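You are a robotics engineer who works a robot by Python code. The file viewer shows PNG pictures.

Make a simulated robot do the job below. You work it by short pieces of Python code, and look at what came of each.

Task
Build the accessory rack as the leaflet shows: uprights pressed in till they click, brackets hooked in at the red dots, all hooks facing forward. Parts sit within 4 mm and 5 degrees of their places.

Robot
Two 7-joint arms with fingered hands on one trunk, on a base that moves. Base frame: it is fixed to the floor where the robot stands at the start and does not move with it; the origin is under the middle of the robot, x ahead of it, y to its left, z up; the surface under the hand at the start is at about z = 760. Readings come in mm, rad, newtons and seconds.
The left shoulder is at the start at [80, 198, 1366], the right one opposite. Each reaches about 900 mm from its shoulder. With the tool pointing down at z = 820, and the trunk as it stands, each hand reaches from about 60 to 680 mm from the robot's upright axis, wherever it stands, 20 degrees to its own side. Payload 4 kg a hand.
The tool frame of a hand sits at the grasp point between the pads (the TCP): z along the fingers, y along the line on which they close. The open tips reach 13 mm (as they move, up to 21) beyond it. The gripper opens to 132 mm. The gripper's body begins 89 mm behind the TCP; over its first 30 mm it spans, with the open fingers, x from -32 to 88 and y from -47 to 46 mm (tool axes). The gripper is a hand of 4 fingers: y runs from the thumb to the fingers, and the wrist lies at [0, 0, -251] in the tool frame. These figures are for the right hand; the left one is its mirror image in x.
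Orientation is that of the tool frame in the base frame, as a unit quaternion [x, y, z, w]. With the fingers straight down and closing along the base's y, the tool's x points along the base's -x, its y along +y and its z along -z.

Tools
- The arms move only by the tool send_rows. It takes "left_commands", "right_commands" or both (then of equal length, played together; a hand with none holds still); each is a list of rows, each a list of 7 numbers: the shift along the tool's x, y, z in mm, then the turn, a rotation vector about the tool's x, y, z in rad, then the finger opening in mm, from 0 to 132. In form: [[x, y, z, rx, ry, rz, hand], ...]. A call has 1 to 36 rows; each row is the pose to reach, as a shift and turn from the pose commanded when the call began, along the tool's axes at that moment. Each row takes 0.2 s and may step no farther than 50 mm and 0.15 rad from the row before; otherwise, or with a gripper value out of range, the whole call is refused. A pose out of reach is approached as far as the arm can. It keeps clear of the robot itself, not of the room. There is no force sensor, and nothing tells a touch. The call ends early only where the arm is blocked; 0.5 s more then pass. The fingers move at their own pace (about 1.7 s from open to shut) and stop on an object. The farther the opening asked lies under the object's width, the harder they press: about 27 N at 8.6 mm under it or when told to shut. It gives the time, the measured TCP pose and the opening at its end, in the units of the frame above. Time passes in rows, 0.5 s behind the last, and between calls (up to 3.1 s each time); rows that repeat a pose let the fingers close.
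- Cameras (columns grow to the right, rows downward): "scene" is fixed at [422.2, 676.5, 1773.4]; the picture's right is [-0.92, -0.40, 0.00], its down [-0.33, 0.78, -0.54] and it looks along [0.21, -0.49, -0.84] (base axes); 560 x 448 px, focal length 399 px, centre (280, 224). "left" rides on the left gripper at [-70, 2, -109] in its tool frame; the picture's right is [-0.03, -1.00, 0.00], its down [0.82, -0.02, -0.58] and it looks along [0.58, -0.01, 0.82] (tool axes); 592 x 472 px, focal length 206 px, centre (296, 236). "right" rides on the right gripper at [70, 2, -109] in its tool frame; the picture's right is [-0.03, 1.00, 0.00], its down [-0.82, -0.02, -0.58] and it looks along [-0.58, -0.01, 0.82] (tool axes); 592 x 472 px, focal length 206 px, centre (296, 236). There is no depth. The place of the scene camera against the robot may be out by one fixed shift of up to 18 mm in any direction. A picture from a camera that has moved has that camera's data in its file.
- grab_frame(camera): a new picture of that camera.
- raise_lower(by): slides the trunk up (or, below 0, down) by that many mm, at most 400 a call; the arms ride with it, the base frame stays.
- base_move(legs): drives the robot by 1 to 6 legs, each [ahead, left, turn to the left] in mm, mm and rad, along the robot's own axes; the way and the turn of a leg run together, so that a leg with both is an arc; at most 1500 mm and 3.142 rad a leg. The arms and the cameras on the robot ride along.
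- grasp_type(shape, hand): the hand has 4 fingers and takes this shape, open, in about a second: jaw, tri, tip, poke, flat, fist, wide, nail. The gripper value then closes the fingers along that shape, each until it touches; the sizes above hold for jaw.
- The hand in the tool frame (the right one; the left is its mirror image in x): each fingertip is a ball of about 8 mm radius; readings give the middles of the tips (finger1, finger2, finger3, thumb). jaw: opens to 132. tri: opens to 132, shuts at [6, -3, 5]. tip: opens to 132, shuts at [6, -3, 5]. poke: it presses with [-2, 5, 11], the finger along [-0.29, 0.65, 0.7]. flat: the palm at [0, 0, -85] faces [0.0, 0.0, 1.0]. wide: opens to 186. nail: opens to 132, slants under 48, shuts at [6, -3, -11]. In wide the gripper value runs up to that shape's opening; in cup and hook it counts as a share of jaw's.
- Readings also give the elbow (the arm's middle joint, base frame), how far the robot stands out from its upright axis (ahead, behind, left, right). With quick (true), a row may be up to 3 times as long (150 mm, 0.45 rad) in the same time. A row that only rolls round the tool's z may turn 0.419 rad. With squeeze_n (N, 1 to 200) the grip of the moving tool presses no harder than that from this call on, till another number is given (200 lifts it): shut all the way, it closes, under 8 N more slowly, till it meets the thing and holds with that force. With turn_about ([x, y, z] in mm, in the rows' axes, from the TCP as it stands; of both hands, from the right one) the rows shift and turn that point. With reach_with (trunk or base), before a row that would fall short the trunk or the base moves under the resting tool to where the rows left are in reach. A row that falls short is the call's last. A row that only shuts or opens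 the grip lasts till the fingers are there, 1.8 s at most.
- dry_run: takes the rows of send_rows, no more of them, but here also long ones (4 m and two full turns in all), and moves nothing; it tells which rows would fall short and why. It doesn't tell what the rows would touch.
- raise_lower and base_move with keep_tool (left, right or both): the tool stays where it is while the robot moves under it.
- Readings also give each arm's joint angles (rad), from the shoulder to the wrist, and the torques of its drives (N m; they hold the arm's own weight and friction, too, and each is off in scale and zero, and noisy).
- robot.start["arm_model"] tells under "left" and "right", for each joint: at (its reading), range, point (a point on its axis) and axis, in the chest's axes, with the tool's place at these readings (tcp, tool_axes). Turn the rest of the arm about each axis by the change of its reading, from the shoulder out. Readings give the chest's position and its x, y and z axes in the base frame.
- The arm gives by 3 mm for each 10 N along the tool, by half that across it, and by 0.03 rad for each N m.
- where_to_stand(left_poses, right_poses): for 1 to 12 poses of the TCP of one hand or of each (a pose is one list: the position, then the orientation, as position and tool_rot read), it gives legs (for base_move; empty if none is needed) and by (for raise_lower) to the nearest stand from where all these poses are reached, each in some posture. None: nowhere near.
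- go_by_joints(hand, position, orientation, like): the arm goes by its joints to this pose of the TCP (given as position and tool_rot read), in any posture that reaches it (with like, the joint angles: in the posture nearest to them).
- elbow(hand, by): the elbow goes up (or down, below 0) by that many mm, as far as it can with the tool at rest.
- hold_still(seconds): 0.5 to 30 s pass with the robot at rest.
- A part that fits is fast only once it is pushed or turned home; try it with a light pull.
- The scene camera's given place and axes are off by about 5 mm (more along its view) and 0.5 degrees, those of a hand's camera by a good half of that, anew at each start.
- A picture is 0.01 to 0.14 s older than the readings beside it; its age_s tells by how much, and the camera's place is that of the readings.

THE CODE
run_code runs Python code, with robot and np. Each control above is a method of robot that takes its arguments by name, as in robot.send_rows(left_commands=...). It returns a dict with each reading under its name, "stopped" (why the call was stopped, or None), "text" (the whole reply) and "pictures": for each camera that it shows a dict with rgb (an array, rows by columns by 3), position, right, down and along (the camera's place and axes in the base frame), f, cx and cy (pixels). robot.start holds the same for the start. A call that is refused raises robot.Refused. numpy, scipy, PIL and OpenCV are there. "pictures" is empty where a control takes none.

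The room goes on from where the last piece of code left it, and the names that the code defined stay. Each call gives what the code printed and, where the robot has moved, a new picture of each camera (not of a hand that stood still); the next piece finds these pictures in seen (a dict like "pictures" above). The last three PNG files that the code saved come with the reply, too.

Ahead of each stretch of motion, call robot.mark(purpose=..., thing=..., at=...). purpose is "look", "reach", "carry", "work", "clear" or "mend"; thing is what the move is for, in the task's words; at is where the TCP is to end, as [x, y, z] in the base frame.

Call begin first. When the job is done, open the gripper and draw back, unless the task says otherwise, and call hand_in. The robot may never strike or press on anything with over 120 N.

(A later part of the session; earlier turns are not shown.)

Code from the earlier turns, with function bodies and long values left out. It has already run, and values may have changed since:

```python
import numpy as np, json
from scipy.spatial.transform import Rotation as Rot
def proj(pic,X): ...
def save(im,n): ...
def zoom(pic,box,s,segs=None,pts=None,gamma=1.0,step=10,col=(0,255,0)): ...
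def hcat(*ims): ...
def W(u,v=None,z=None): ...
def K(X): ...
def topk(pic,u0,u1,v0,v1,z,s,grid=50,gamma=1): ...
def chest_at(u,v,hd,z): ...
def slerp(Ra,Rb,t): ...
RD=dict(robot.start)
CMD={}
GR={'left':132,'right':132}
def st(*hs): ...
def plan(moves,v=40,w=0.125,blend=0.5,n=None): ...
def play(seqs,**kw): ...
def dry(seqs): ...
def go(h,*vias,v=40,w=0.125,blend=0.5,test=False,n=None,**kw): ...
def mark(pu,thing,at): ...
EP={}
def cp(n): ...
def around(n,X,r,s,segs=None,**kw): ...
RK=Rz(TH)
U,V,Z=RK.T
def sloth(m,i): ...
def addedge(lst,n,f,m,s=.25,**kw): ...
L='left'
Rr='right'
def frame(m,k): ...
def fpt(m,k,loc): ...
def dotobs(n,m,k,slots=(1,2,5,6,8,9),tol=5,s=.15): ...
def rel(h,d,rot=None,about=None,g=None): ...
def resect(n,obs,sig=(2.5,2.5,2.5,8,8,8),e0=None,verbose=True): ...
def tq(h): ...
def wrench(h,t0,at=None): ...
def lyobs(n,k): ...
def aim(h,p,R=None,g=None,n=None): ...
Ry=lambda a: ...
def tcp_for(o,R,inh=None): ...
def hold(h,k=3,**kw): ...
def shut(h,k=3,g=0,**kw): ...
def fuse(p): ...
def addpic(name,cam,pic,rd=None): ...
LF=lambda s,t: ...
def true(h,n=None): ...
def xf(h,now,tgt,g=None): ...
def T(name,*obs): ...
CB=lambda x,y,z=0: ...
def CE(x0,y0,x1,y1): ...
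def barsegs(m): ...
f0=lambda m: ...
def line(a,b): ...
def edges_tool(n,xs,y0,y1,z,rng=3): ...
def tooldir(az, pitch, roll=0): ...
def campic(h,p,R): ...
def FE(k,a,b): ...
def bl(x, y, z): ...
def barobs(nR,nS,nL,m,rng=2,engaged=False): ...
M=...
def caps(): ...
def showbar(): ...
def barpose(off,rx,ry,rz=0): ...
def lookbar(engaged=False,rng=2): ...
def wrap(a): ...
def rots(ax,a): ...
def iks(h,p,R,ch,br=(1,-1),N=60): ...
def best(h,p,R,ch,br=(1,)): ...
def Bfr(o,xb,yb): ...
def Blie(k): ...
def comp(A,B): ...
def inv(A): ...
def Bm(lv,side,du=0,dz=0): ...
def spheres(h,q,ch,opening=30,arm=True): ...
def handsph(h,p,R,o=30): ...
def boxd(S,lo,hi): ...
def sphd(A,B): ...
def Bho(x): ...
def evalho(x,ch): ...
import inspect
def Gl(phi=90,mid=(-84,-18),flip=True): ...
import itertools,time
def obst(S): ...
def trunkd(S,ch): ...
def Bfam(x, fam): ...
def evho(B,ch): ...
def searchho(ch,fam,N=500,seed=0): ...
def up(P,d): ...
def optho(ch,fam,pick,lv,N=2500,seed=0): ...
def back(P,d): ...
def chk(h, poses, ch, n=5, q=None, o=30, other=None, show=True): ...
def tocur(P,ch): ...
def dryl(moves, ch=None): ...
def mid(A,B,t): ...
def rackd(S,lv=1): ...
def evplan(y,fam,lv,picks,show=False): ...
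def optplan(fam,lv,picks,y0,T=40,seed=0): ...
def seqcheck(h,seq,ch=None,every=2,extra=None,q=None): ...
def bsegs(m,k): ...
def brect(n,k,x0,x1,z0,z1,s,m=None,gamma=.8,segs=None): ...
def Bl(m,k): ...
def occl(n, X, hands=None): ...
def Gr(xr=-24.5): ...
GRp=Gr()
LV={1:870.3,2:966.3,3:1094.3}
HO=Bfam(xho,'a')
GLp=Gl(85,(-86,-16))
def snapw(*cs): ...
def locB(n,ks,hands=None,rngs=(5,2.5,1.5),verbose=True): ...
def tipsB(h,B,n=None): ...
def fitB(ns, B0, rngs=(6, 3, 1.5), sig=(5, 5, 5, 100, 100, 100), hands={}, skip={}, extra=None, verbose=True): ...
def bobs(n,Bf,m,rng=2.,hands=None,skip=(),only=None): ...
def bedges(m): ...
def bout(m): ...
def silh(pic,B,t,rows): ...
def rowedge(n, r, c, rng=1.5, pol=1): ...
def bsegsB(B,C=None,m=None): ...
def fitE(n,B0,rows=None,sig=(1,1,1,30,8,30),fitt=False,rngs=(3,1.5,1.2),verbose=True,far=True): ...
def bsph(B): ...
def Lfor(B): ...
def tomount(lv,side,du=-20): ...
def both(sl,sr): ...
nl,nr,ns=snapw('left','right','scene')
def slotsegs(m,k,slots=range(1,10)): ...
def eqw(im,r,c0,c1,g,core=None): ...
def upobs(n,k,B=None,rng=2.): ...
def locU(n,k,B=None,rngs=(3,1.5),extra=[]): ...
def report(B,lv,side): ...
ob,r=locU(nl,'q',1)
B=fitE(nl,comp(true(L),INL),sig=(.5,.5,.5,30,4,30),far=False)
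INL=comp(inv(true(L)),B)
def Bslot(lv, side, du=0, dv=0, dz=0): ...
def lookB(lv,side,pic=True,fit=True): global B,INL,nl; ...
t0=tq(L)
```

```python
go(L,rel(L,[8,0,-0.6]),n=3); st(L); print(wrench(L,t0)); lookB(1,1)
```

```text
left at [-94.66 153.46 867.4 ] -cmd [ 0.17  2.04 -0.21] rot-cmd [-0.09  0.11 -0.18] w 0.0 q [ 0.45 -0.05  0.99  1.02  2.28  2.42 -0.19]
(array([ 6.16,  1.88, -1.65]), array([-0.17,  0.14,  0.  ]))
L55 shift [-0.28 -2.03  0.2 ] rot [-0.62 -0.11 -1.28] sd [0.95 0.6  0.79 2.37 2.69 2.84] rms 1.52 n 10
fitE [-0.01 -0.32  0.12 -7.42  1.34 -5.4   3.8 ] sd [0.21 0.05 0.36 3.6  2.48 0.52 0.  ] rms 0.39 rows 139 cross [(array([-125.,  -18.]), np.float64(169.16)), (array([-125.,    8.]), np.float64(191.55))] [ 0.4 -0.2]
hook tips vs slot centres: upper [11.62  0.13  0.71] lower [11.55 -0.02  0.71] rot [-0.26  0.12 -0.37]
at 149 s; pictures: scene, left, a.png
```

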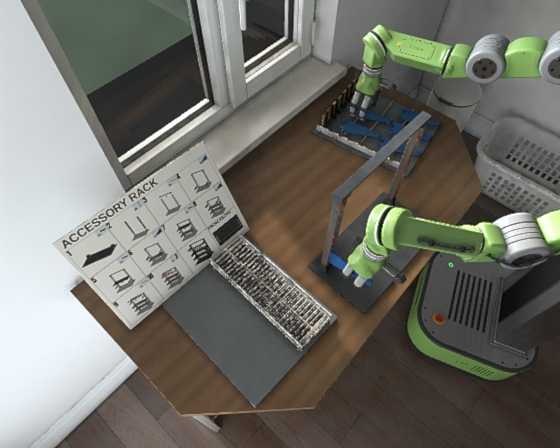

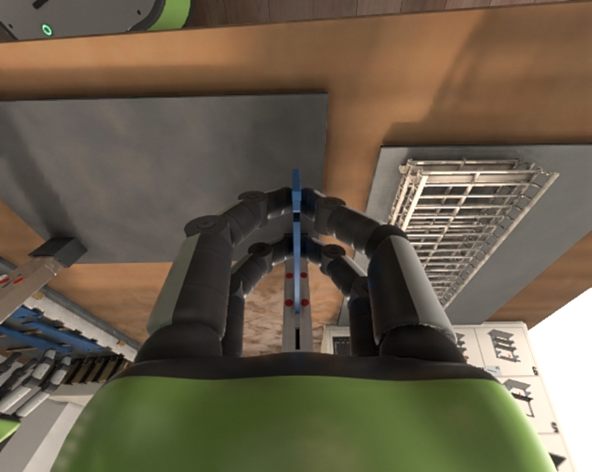

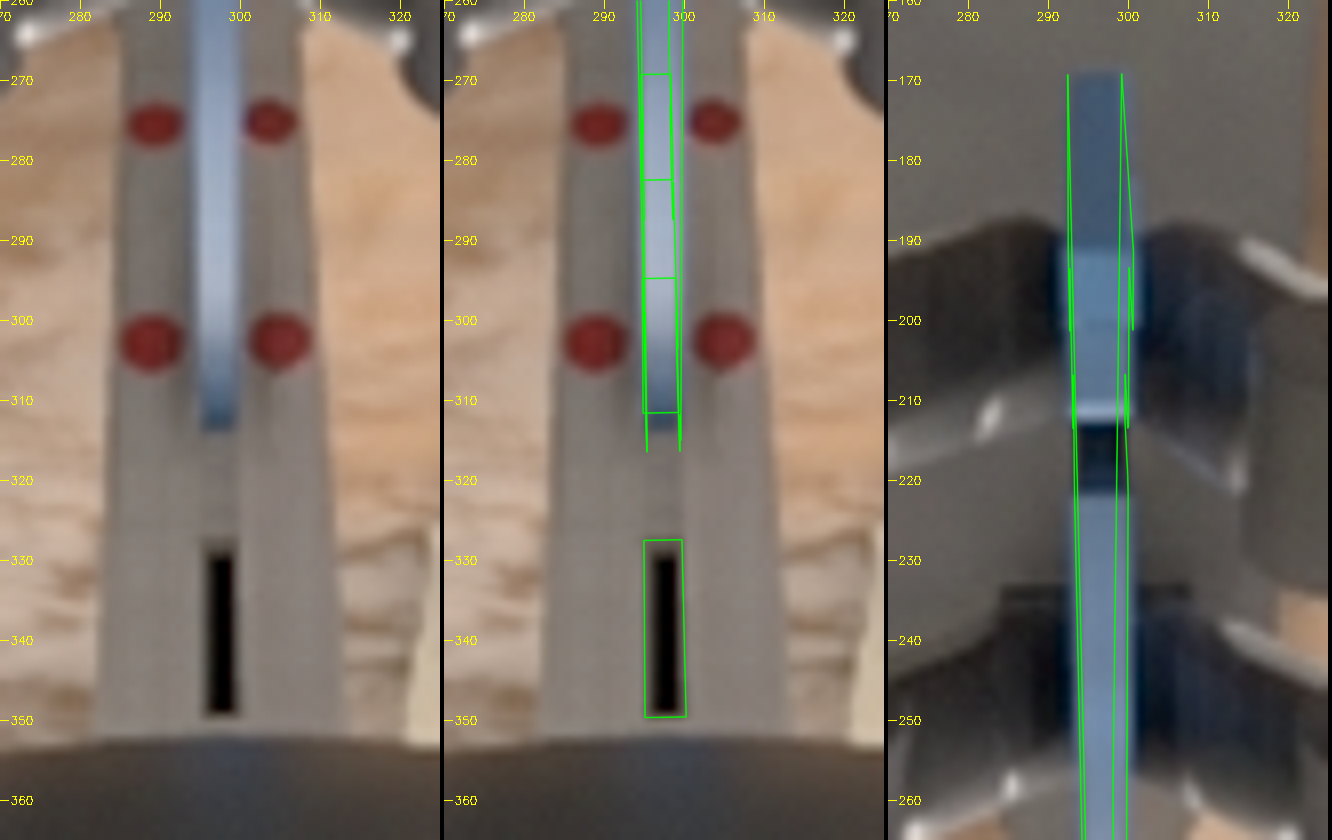

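```python
go(L,rel(L,[-.7,0,-9]),n=4); st(L); print(wrench(L,t0)); lookB(1,1)
```

```text
left at [-93.39 153.5  859.1 ] -cmd [2.13 2.08 0.49] rot-cmd [ 0.04  0.02 -0.17] w 0.0 q [ 0.45 -0.05  0.96  1.03  2.3   2.39 -0.17]
(array([ 4.17,  0.57, -1.63]), array([-0.02, -0.3 , -0.03]))
L56 shift [-1.41 -1.66 -0.17] rot [-0.69  0.76 -0.96] sd [0.86 0.58 0.63 2.38 2.7  2.83] rms 1.47 n 12
fitE [-0.11 -0.18  0.01  6.2   0.16 -2.16  3.8 ] sd [0.2  0.05 0.36 3.82 2.46 0.52 0.  ] rms 0.38 rows 139 cross [(array([-125.,  -18.]), np.float64(169.08)), (array([-125.,    8.]), np.float64(191.32))] [0.1 0. ]
hook tips vs slot centres: upper [11.19  0.09 -7.45] lower [11.11  0.19 -7.45] rot [ 0.17  0.14 -0.49]
at 150 s; pictures: scene, left, a.png
```

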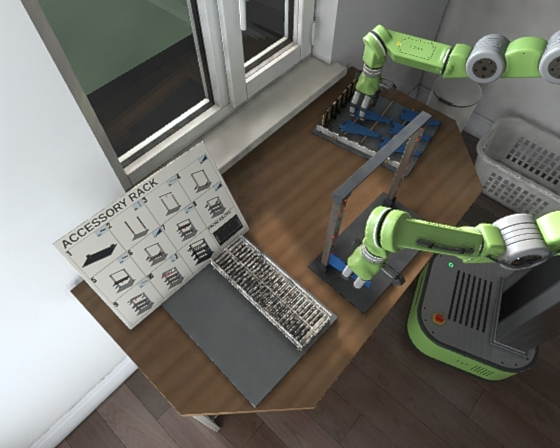

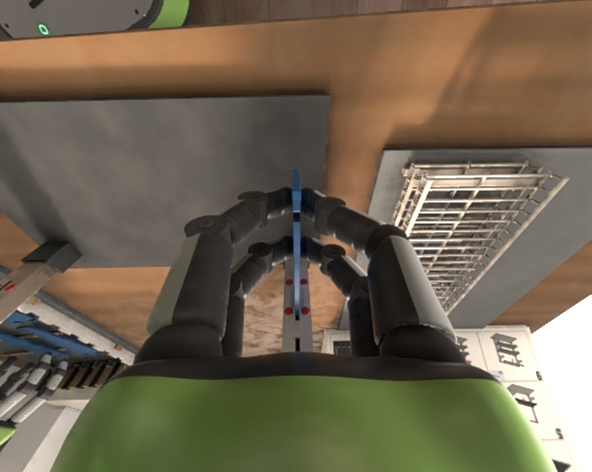

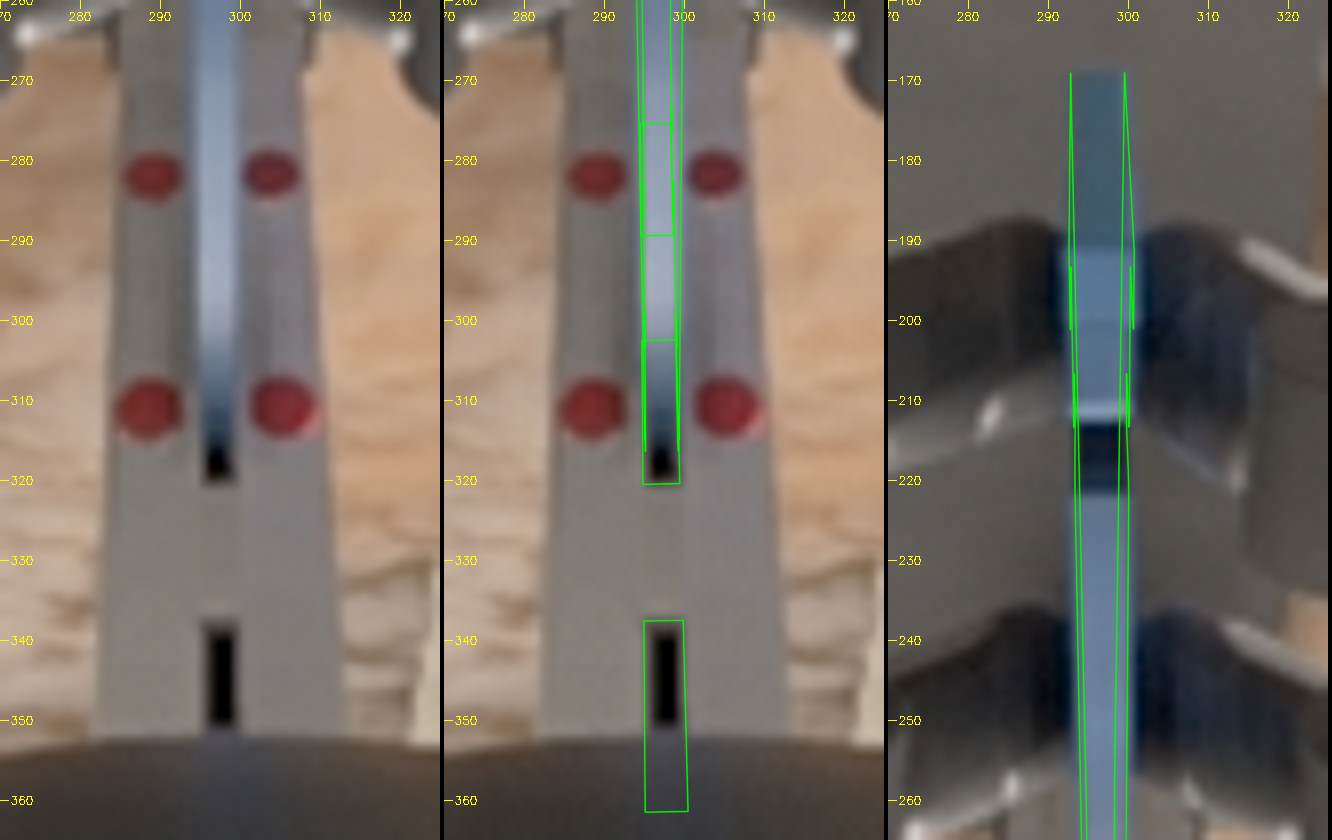

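```python
a=rel(L,[-1.5,0,-2.5]); b=rel(L,[-5.5,0,-2]); play({L:[(a[0],a[1],0)]*2+[(b[0],b[1],0)]}); st(L); print(wrench(L,t0)); lookB(1,1)
```

```text
left at [-95.57 152.17 857.7 ] -cmd [5.46 0.75 1.09] rot-cmd [-0.03 -0.23 -0.2 ] w 0.0 q [ 0.46 -0.07  0.97  1.04  2.31  2.39 -0.17]
(array([-6.97, -1.63, -0.29]), array([ 0.15, -0.24, -0.12]))
L57 shift [-0.52 -1.31  0.06] rot [-1.46  0.   -1.04] sd [0.89 0.6  0.64 2.32 2.7  2.84] rms 1.47 n 12
fitE [ 0.09  0.69  0.07 -1.8  -0.23  7.09  3.8 ] sd [0.21 0.05 0.36 3.97 2.49 0.51 0.  ] rms 0.35 rows 139 cross [(array([-125.,  -18.]), np.float64(169.42)), (array([-125.,    8.]), np.float64(191.47))] [-0.5  0.3]
hook tips vs slot centres: upper [10.4   0.02 -8.18] lower [10.47  0.01 -8.17] rot [-0.01 -0.13 -0.19]
at 151 s; pictures: scene, a.png
```

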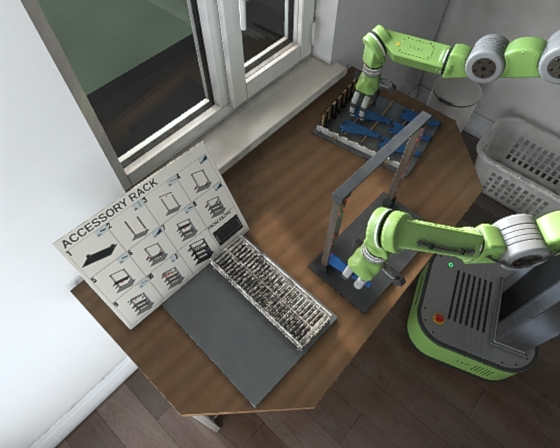

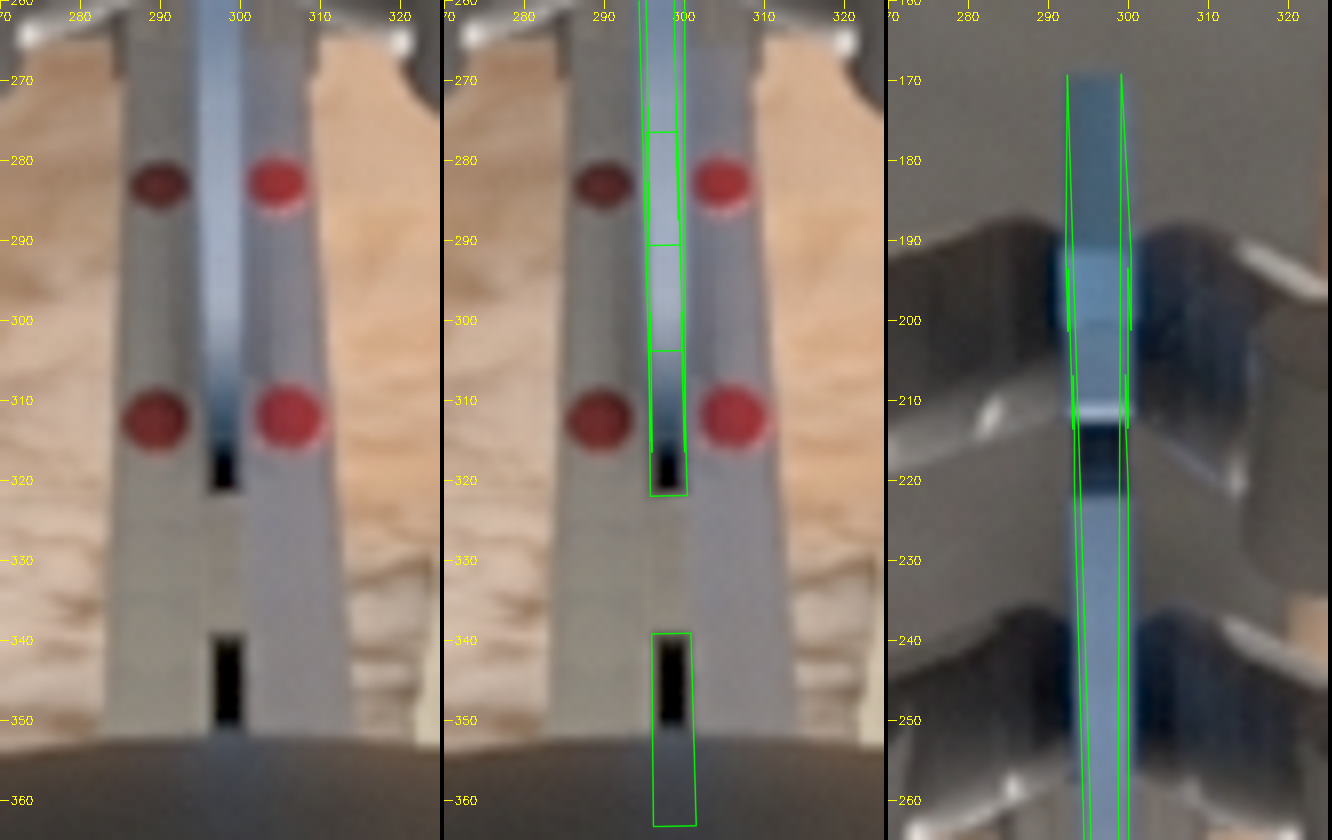

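```python
M['bt']=3.9
def Bl(m,k):
    a=np.radians(m[k+'a']); return Bfr([m[k+'u'],m[k+'v'],m['bz']-2],[np.cos(a),np.sin(a),0],[0,0,1])
Blie=lambda k:Bl(M,k)
src=inspect.getsource(bobs).replace('wall=3*out','wall=4*out').replace('y=1.5*sy','y=2*sy'); exec(src)
def tipsB(h,B,n=None):
    p,R=true(h,n); return ((p+np.array(RD[h+'_fingertips'])@R.T)-B[0])@B[1]
nr,=snapw('right'); locB(nr,['b5','b4']); print(tipsB(Rr,Blie('b5')).round(1))
GRp=(np.array([-24.5,3.7,-29.]),GRp[1])
def pickrows(k):
    a=CMD[Rr]; p,R,_=aim(Rr,*comp(Blie(k),GRp))
    return [(a[0]+(p-a[0])*t,slerp(a[1],R,t),65) for t in(.3,.7,.92,1,1)]+[(p,R,0)]*9
def frommount(lv,side,wl):
    a=CMD[L]; p=a[0]+U*3; z=K(p)[2]
    first=[(p,a[1],24)]*2
    CMD[L]=(p,a[1]); g=GR[L]; GR[L]=24
    v=[(p+Z*42,a[1])]
    if side>0: v+=[(W(-112,60,z+58),a[1]),(W(-112,-90,z+58),slerp(a[1],wl[1],.08))]
    v+=[(W(-100,-190,z+62),slerp(a[1],wl[1],.25)),(W(-40,-262,max(z+62,wl[0][2]-5)),slerp(a[1],wl[1],.6)),(*wl,22)]
    s=plan({L:v})[L]; CMD[L]=a; GR[L]=g
    return first+s
WL=back(comp(HO,GLp),70)
sl=frommount(1,1,WL); sr=pickrows('b5'); s=both(sl,sr); dry(s); seqcheck(L,s[L],every=1)
print([round(boxd(handsph(L,*r_[:2],r_[2]),[-133,148,812],[-7,152,877])) for r_ in sl[:9]])
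```

```text
R23 shift [-1.07 -0.82  0.28] rot [ 4.36 -6.4  -1.04] sd [0.34 0.33 0.16 2.18 2.25 0.72] rms 0.75 n 23
[[-41.4  21.  -68.5]
 [ -6.1  20.9 -67.9]
 [ -5.7  20.8  14.9]
 [-41.7  20.6  14.4]]
25 rows: every row is in reach
left fingertips at the last pose, as now bent (base frame): [[518.0, -293.0, 918.0], [509.0, -328.0, 925.0], [512.0, -327.0, 937.0], [520.0, -292.0, 931.0]]
right fingertips at the last pose, as now bent (base frame): [[579.0, -381.0, 776.0], [615.0, -388.0, 776.0], [600.0, -469.0, 776.0], [564.0, -463.0, 777.0]]
1 [-98. 151. 857.] [ 0.45 -0.13  1.1   0.92  2.35  2.31 -0.12] m 0.51 frame 44 low 842
2 [-98. 151. 857.] [ 0.45 -0.13  1.1   0.92  2.35  2.31 -0.12] m 0.51 frame 44 low 842
3 [-98. 151. 872.] [ 0.45 -0.1   1.06  1.    2.28  2.42 -0.19] m 0.44 frame 44 low 857
4 [-99. 144. 897.] [ 0.44 -0.18  1.28  0.86  2.28  2.42 -0.18] m 0.38 frame 45 low 882
5 [-105.  109.  906.] [ 0.39 -0.3   1.32  1.    2.18  2.54 -0.22] m 0.32 frame 56 low 891
6 [-109.   71.  912.] [ 0.33 -0.48  1.46  1.04  2.19  2.52 -0.15] m 0.20 frame 71 low 897
7 [-112.   32.  914.] [ 0.25 -0.56  1.4   1.24  2.11  2.61 -0.15] m 0.25 frame 77 low 899
8 [-112.   -7.  915.] [ 0.14 -0.7   1.44  1.34  2.15  2.54 -0.02] m 0.22 frame 82 low 899
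9 [-112.  -46.  915.] [ 0.02 -0.7   1.3   1.54  2.06  2.62  0.01] m 0.25 frame 87 low 898
10 [-111.  -84.  915.] [-0.13 -0.79  1.3   1.63  2.09  2.52  0.17] m 0.34 frame 74 low 897
11 [-108. -123.  916.] [-0.3  -0.73  1.11  1.81  2.    2.55  0.24] m 0.32 frame 72 low 896
12 [-103. -160.  917.] [-0.5  -0.73  1.05  1.89  1.97  2.44  0.4 ] m 0.42 frame 62 low 895
13 [ -95. -189.  919.] [-0.67 -0.7   0.97  1.93  1.92  2.36  0.5 ] m 0.45 frame 55 low 895
14 [ -85. -208.  920.] [-0.79 -0.63  0.85  1.98  1.87  2.29  0.55] m 0.52 frame 49 low 894
15 [ -74. -222.  921.] [-0.87 -0.55  0.7   2.04  1.83  2.21  0.58] m 0.52 frame 49 low 893
16 [ -61. -235.  922.] [-0.95 -0.58  0.73  1.98  1.84  2.06  0.67] m 0.57 frame 55 low 893
17 [ -43. -248.  923.] [-0.99 -0.59  0.76  1.91  1.85  1.9   0.74] m 0.56 frame 53 low 891
18 [ -21. -260.  924.] [-1.01 -0.44  0.54  1.98  1.84  1.8   0.72] m 0.59 frame 55 low 883
19 [   7. -271.  925.] [-1.   -0.41  0.54  1.89  1.87  1.63  0.77] m 0.68 frame 65 low 883
20 [  39. -281.  926.] [-0.97 -0.37  0.54  1.79  1.9   1.44  0.81] m 0.78 frame 77 low 883
21 [  76. -290.  927.] [-0.93 -0.31  0.52  1.68  1.93  1.24  0.84] m 0.84 frame 70 low 883
22 [ 114. -300.  928.] [-0.88 -0.23  0.49  1.58  1.95  1.05  0.87] m 0.91 frame 60 low 881
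23 [ 151. -309.  929.] [-0.84 -0.26  0.71  1.26  1.91  0.81  1.01] m 0.89 frame 62 low 878
24 [ 173. -314.  929.] [-0.81 -0.12  0.5   1.32  1.92  0.72  0.99] m 0.94 frame 69 low 876
25 [ 181. -316.  929.] [-0.8  -0.19  0.7   1.14  1.85  0.66  1.09] m 0.96 frame 73 low 876
[8, 8, 8, 10, 21, 50, 83, 118, 155]
at 151 s; pictures: scene
```

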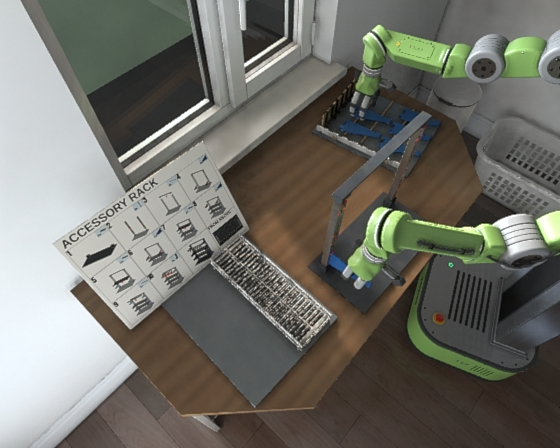

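```python
def pickrows(k):
    a=CMD[Rr]; p,R,_=aim(Rr,*comp(Blie(k),GRp))
    return [(a[0]+(p-a[0])*t,slerp(a[1],R,t),63.8) for t in(.15,.45,.75,.93,1,1,1)]+[(p,R,0)]*9
sl=[sl[0]]+sl; s=both(sl,pickrows('b5'))
mark('reach','bracket',s[Rr][-1][0]); play(s,squeeze_n=7); st(); print(RD['right_fingertips'])
nr,nl,ns=snapw('right','left','scene'); EP[nr]=EP['R23'].copy(); locB(nr,['b4']); print(tipsB(Rr,Blie('b5')).round(1))
Bh=fitB([nr],Blie('b5'),(9,5,2,1.5),sig=(3,.5,3,3,50,3)); print(tipsB(Rr,Bh).round(1)); INR=comp(inv(true(Rr)),Bh)
save(zoom(cp(nr),(150,0,480,300),3,bsegsB(Bh,cp(nr)['position'])),'a.png')
Bq=Bslot(1,1,-.4,0,-7.5); save(hcat(around(ns,Bq[0]-U*50,40,10),around(ns,Bq[0]-U*50,40,10,bsegsB(Bq))),'b.png')
```

```text
left at [ 183.87 -315.49  929.6 ] -cmd [3.06 0.67 0.38] rot-cmd [ 0.22 -0.06 -0.16] w 21.2 q [-0.79 -0.05  0.41  1.35  1.92  0.68  0.99]
right at [ 296.43 -398.24  782.3 ] -cmd [ 0.64 -0.97  0.31] rot-cmd [ 0.07 -0.24 -0.23] w 49.1 q [ 0.12  1.01 -0.07  0.46  2.63  1.69  1.13]
[[18.7, 25.0, 4.6], [-18.5, 35.2, 5.1], [-18.1, -33.1, 5.2], [17.5, -33.2, 4.4]]
R24 shift [ 0.63 -0.44 -0.08] rot [ 3.26 -2.12  2.73] sd [0.61 0.76 0.86 4.64 4.04 2.92] rms 0.91 n 6
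[[-43.1   0.3 -54.8]
 [ -5.9  -0.1 -65.1]
 [ -6.1  -0.4   3.2]
 [-41.7   0.3   3.4]]
fitB [  0.2  -0.4  -2.    0.1 -10.8   1.6] sd [0.06 0.17 0.11 2.88 1.29 2.52] rms 0.60 n 13
[[-43.9   0.7 -52.4]
 [ -6.8   0.3 -63. ]
 [ -6.3  -0.    5.3]
 [-41.9   0.7   5.8]]
at 157 s; pictures: scene, right, left, a.png, b.png
```

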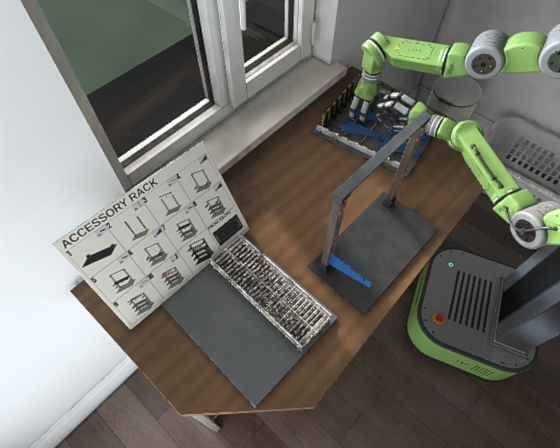

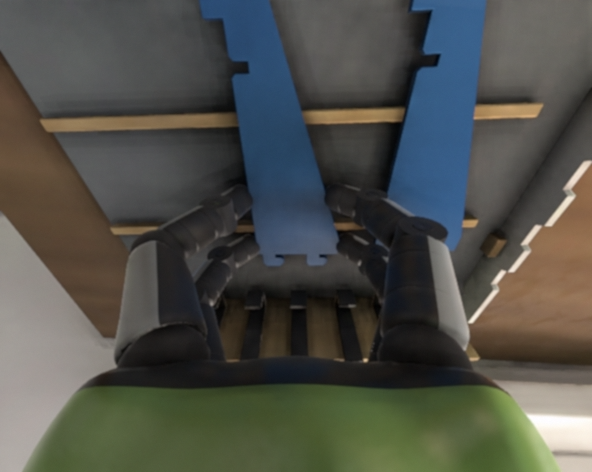

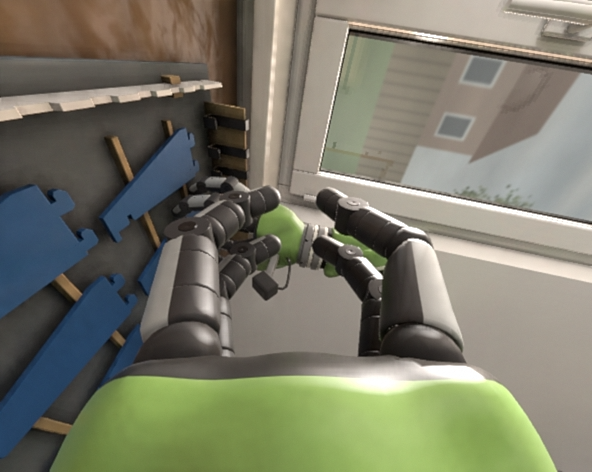

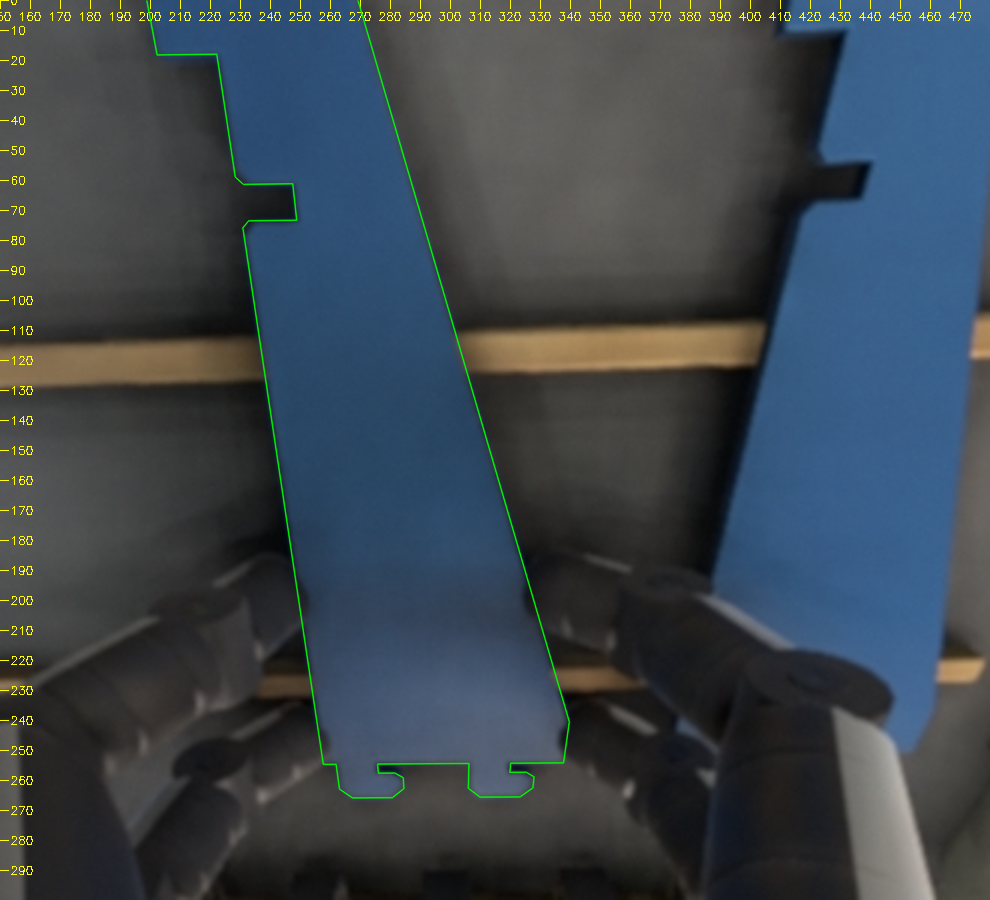

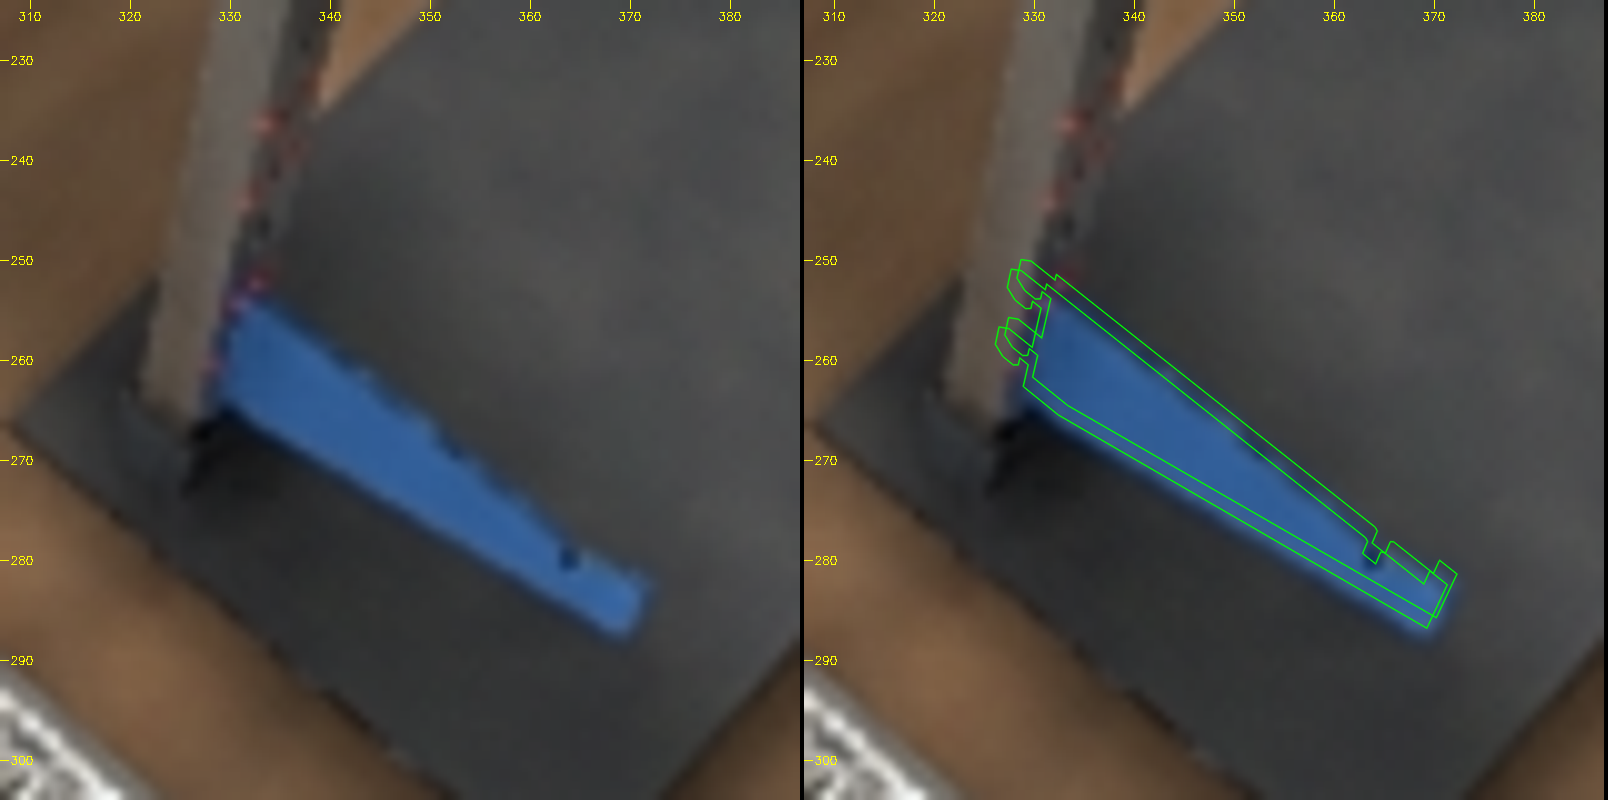

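```python
def tohandover():
    a=CMD[Rr]; tgt=comp(HO,inv(INR))
    r1=[(a[0]+Z*d,a[1],0) for d in(3,10,22)]
    CMD[Rr]=r1[-1][:2]; r2=plan({Rr:[(a[0]+Z*65+RK@[-3,8,0],slerp(a[1],tgt[1],.12)),tgt]},v=35)[Rr]; CMD[Rr]=a
    sr=r1+r2; tg=comp(HO,GLp); b=CMD[L]
    sl=[(*b,GR[L])]*(len(sr)-1)+[(b[0]+(tg[0]-b[0])*t,slerp(b[1],tg[1],t),GR[L]) for t in(.12,.42,.75,.94,1)]
    s=both(sl,sr)
    print('hand gap',[round(sphd(np.vstack([handsph(Rr,*r_[:2],55),bsph(comp(r_[:2],INR))]),handsph(L,*l_[:2],22))) for l_,r_ in zip(s[L],s[Rr])])
    return s
s=tohandover(); r=dry(s)
if 'every row is in reach' in r['text']:
    mark('carry','bracket',s[Rr][-1][0]); play(s); st(); print(RD['right_fingertips'])
    nr,nl=snapw('right','left'); Bh=fitB([nr],comp(true(Rr),INR),(3,2,1.5),sig=(.7,.7,1,10,20,5),hands={nr:handsph(L,*true(L),20)})
    print(tipsB(L,Bh).round(1))
    save(zoom(cp(nr),(100,0,480,300),3,bsegsB(Bh,cp(nr)['position'])),'a.png')
    save(zoom(cp(nl),(240,150,360,330),5,bsegsB(Bh)),'b.png')
```

```text
hand gap [55, 54, 55, 51, 38, 28, 21, 19, 20, 19, 12, 12, 13, 11, 18, 30, 30, 23, 13, 10, 9, 8]
22 rows: every row is in reach
left fingertips at the last pose, as now bent (base frame): [[583.0, -313.0, 896.0], [574.0, -347.0, 900.0], [582.0, -345.0, 937.0], [590.0, -310.0, 933.0]]
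right fingertips at the last pose, as now bent (base frame): [[609.0, -377.0, 915.0], [613.0, -414.0, 917.0], [547.0, -403.0, 928.0], [553.0, -368.0, 925.0]]
left at [ 249.71 -312.45  919.1 ] -cmd [ 0.05 -1.63  1.33] rot-cmd [ 0.22 -0.06 -0.16] w 21.2 q [-0.72  0.2   0.3   1.12  1.88  0.56  1.12]
right at [ 277.52 -369.16  925.4 ] -cmd [-0.22 -1.51 -1.05] rot-cmd [0.   0.1  0.05] w 49.0 q [0.02 1.16 0.01 0.51 2.17 2.38 2.38]
[[18.7, 25.0, 4.6], [-18.5, 35.2, 5.1], [-18.9, -33.8, 5.0], [17.5, -33.2, 4.4]]
fitB [ 0.4 -1.2  0.   6.4  0.9 -0.1] sd [0.37 0.44 0.13 8.24 2.63 4.95] rms 1.01 n 7
[[-102.3  -16.2  -18.3]
 [ -67.5  -16.5  -14.7]
 [ -67.    21.5  -15.2]
 [-102.4   21.4  -17.3]]
at 162 s; pictures: scene, right, left, a.png, b.png
```

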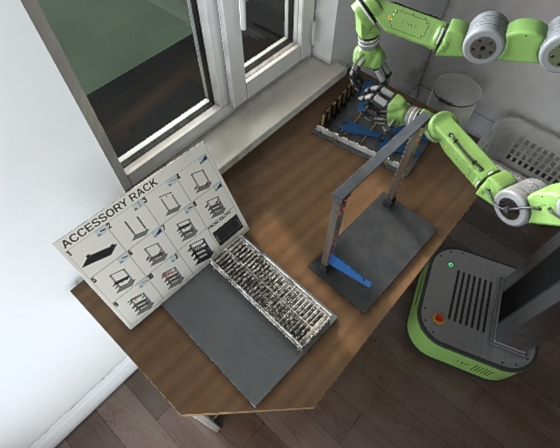

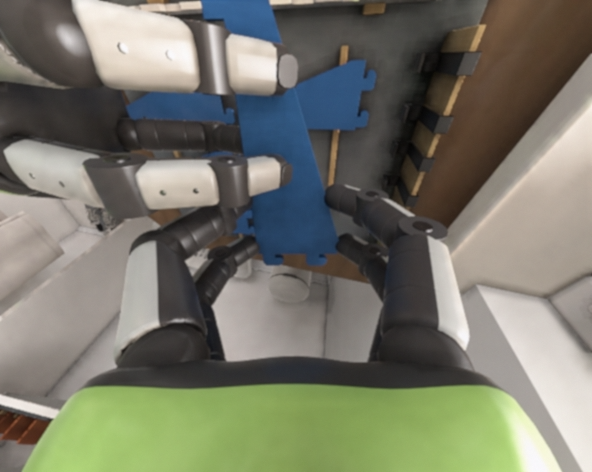

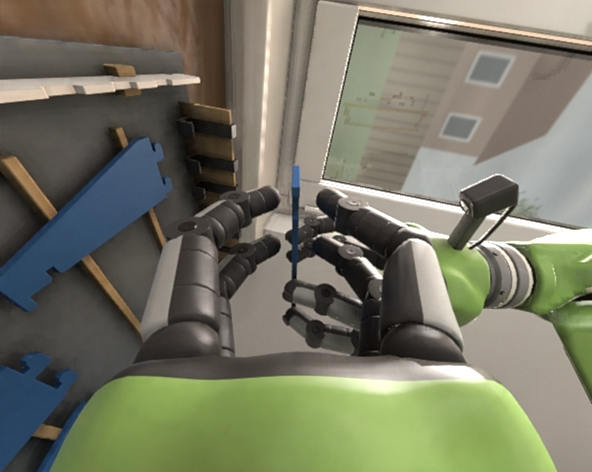

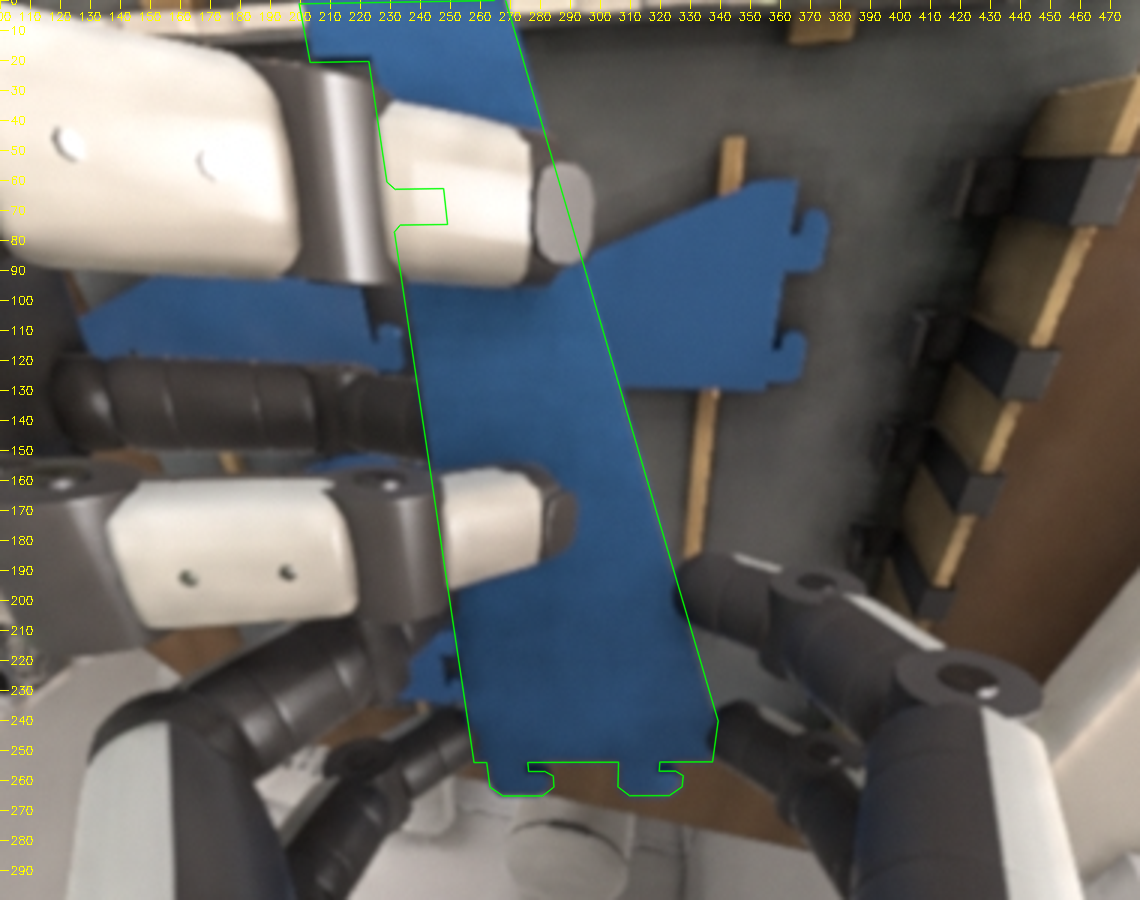

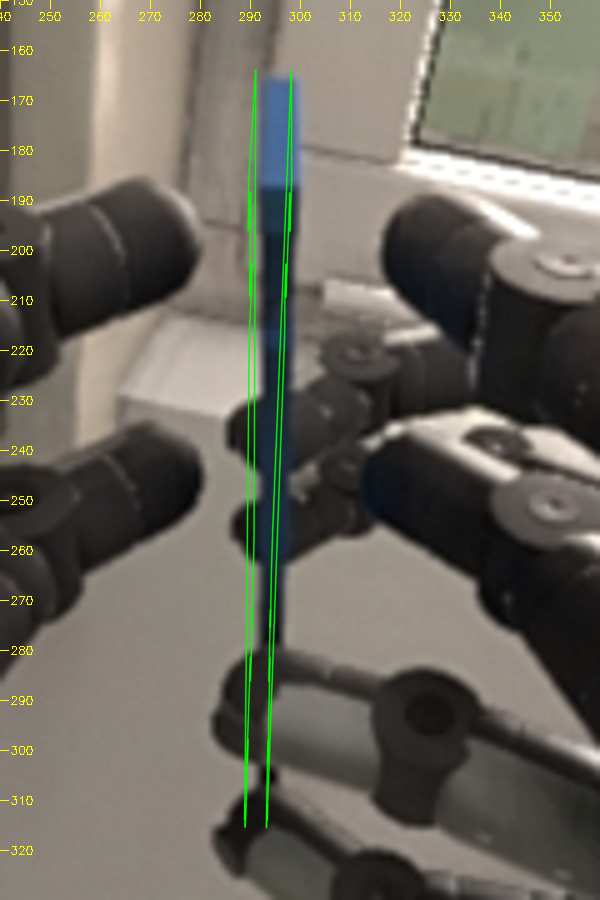

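```python
def takeover(d):
    global Bh,INL,nl,nr
    p,R=CMD[L]; p=p+Bh[1]@np.array(d,float); mark('reach','bracket',p)
    play({L:[(p,R,GR[L])]+[(p,R,0)]*4},squeeze_n=200); ft=np.array(RD['left_fingertips']); print(ft.tolist())
    assert np.abs(ft[:,1]).max()<10.5
    p,R=CMD[Rr]; q_=back((p,R),28); mark('clear','bracket',q_[0])
    play({Rr:[(p,R,67)]*2+[(p+(q_[0]-p)*t,R,67) for t in(.2,.55,.85,1)]}); st()
    nr,nl=snapw('right','left'); Bh=fitB([nr],Bh,(5,3,2,1.5),sig=(3,3,3,30,30,15),hands={nr:handsph(L,*true(L),0)})
    tb=tipsB(L,Bh); print(tb.round(1)); G0=inv(comp(inv(true(L)),Bh))
    # in-plane pose from the right camera, plane from the pinch
    ang=Rot.from_matrix(G0[1]@GLp[1].T).as_rotvec()[1]; G=(G0[0]*[1,0,1],Rot.from_rotvec([0,ang,0]).as_matrix()@GLp[1])
    Be=fitE(nl,comp(true(L),inv(G)),sig=(1,1,1,30,6,30),rngs=(4,2,1.5,1.2)); INL=comp(inv(true(L)),Be); G=inv(INL); print(G[0],np.degrees(Rot.from_matrix(G[1]@GLp[1].T).as_rotvec()))
    save(hcat(zoom(cp(nr),(170,0,420,280),3,bsegsB(Bh,cp(nr)['position'])),zoom(cp(nl),(265,160,325,330),5,bsegsB(Be),gamma=.7)),'a.png')
takeover([-1,-1.2,0])
```

```text
[[-18.1, 8.0, 4.8], [18.3, 7.3, 5.3], [18.0, -5.4, 4.9], [-17.8, -4.9, 4.0]]
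left at [ 251.02 -310.49  915.9 ] -cmd [ 1.72 -0.48 -0.59] rot-cmd [ 0.22 -0.06 -0.16] w 0.2 q [-0.72  0.2   0.3   1.12  1.88  0.55  1.12]
right at [ 281.78 -364.2   954.8 ] -cmd [-0.15 -0.29  0.92] rot-cmd [-0.07  0.01 -0.02] w 66.3 q [0.02 1.23 0.01 0.46 2.15 2.41 2.36]
fitB [-1.1  1.   2.3  2.4 -0.1 -7.9] sd [ 0.18  0.46  0.11 14.12  2.64 10.42] rms 1.09 n 12
[[-103.7   -9.3  -21.4]
 [ -67.4   -8.4  -18.6]
 [ -67.8    4.3  -18.3]
 [-103.6    3.6  -20.7]]
fitE [ 1.82 -0.25 -2.09 -3.84  2.35  6.21  3.9 ] sd [0.34 0.05 0.6  3.5  3.66 0.48 0.  ] rms 0.43 rows 142 cross [(array([-125.,  -18.]), np.float64(170.36)), (array([-125.,    8.]), np.float64(193.31)), (array([ 8., -3.]), np.float64(317.86))] [-0.6  0.1  2.8]
[-87.96   0.84 -13.15] [ 0.22 -0.28 -0.36]
at 167 s; pictures: scene, right, left, a.png
```

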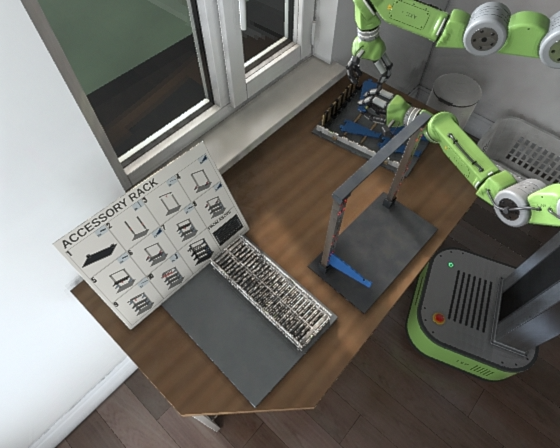

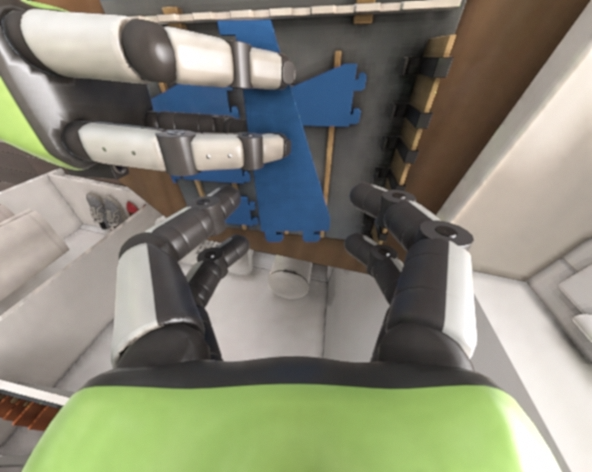

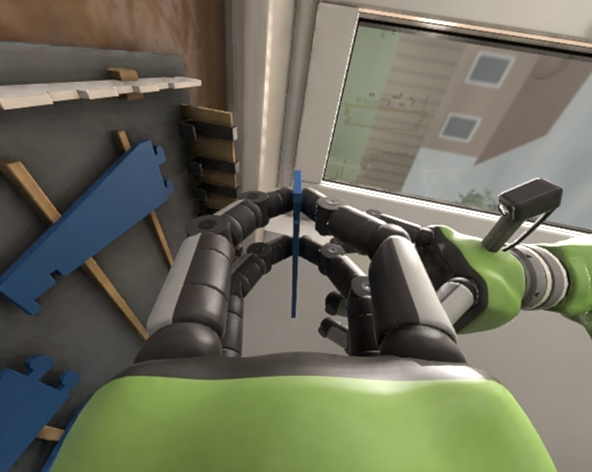

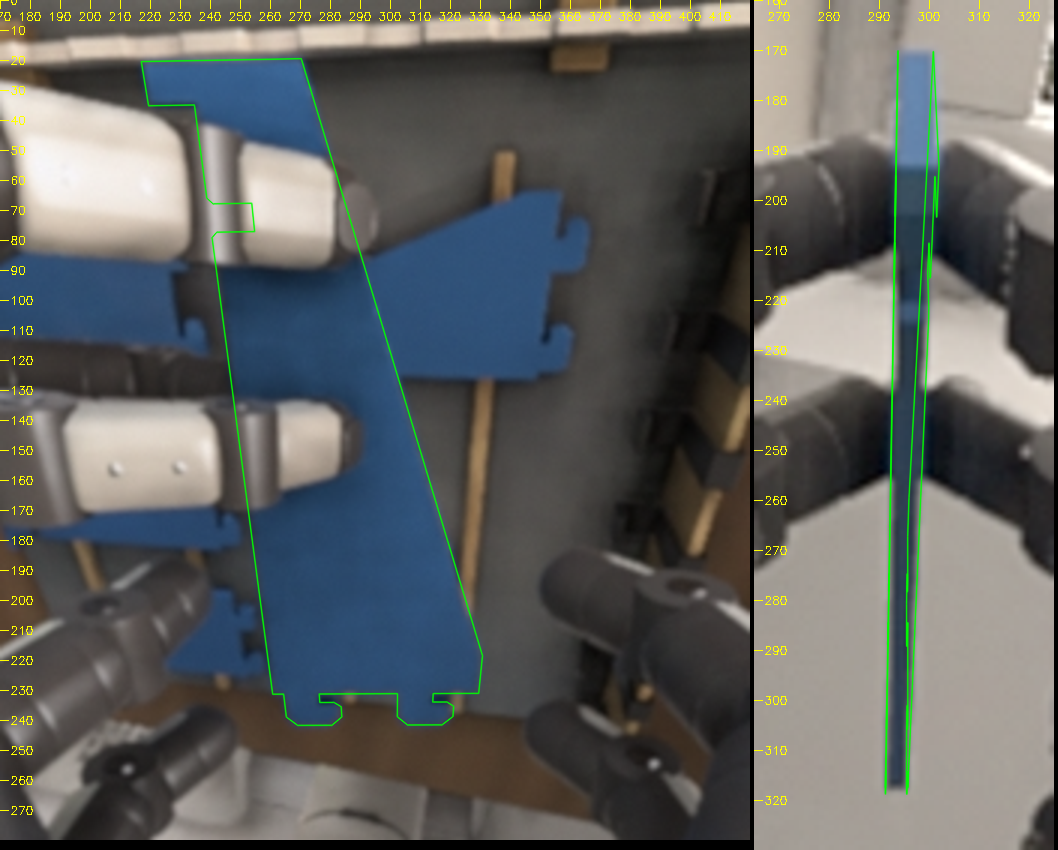

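```python
for lv,zp in((1,811),(2,787)):
    zl=LV[lv]+12; out=[]
    for u,v,hd,cz in itertools.product((-440,-480,-520,-560),(-200,-130,-60,10),(0,10,21),(1275,1320,1360)):
        ch=chest_at(u,v,hd,cz); ms=[]
        for a0 in(0,180):
            ps=[(W(63,314,zp),Ry(a0)),(W(20,314,zl+30),Ry(a0+10)),(W(-110,200,zl+30),Ry(a0+80)),(W(-110,60,zl+30),Ry(a0+90)),(W(-67,0,zl),Ry(a0+90))]
            ms.append(min(best(L,*p,ch)[1] for p in ps))
        out.append((round(max(ms),2),int(np.argmax(ms)),u,v,hd,cz))
    out.sort(reverse=True); print(lv); [print(o) for o in out[:14]]
save(hcat(zoom(cp('L52'),(370,160,560,345),4),zoom(cp('L30'),(330,0,592,350),2)),'a.png')
save(topk(cp('L2'),-130,260,230,400,805,2.6,grid=25),'b.png')
```

```text
1
(np.float64(0.4), 0, -440, 10, 10, 1360)
(np.float64(0.4), 0, -480, 10, 0, 1360)
(np.float64(0.35), 1, -440, -60, 10, 1360)
(np.float64(0.35), 1, -480, -60, 0, 1360)
(np.float64(0.35), 0, -440, 10, 21, 1360)
(np.float64(0.35), 0, -480, 10, 10, 1360)
(np.float64(0.31), 1, -440, -60, 21, 1360)
(np.float64(0.31), 1, -440, -130, 10, 1360)
(np.float64(0.31), 1, -480, -60, 10, 1360)
(np.float64(0.31), 1, -480, -130, 0, 1360)
(np.float64(0.31), 0, -520, 10, 0, 1360)
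(np.float64(0.3), 1, -440, -200, 0, 1360)
(np.float64(0.3), 0, -440, 10, 21, 1320)
(np.float64(0.3), 0, -440, 10, 0, 1360)
2
(np.float64(0.11), 0, -560, 10, 0, 1360)
(np.float64(0.1), 0, -480, 10, 21, 1360)
(np.float64(0.1), 0, -520, 10, 10, 1360)
(np.float64(0.03), 0, -520, -60, 0, 1360)
(np.float64(0.02), 0, -440, 10, 21, 1360)
(np.float64(0.02), 0, -440, -60, 21, 1360)
(np.float64(0.02), 0, -440, -130, 21, 1360)
(np.float64(0.02), 0, -480, 10, 10, 1360)
(np.float64(0.02), 0, -480, -60, 10, 1360)
(np.float64(0.02), 0, -480, -130, 10, 1360)
(np.float64(0.02), 0, -520, 10, 0, 1360)
(np.float64(0.01), 0, -440, -200, 0, 1360)
(np.float64(0.0), 0, -440, -60, 0, 1360)
(np.float64(-0.11), 0, -440, 10, 10, 1360)
at 167 s; pictures: a.png, b.png
```

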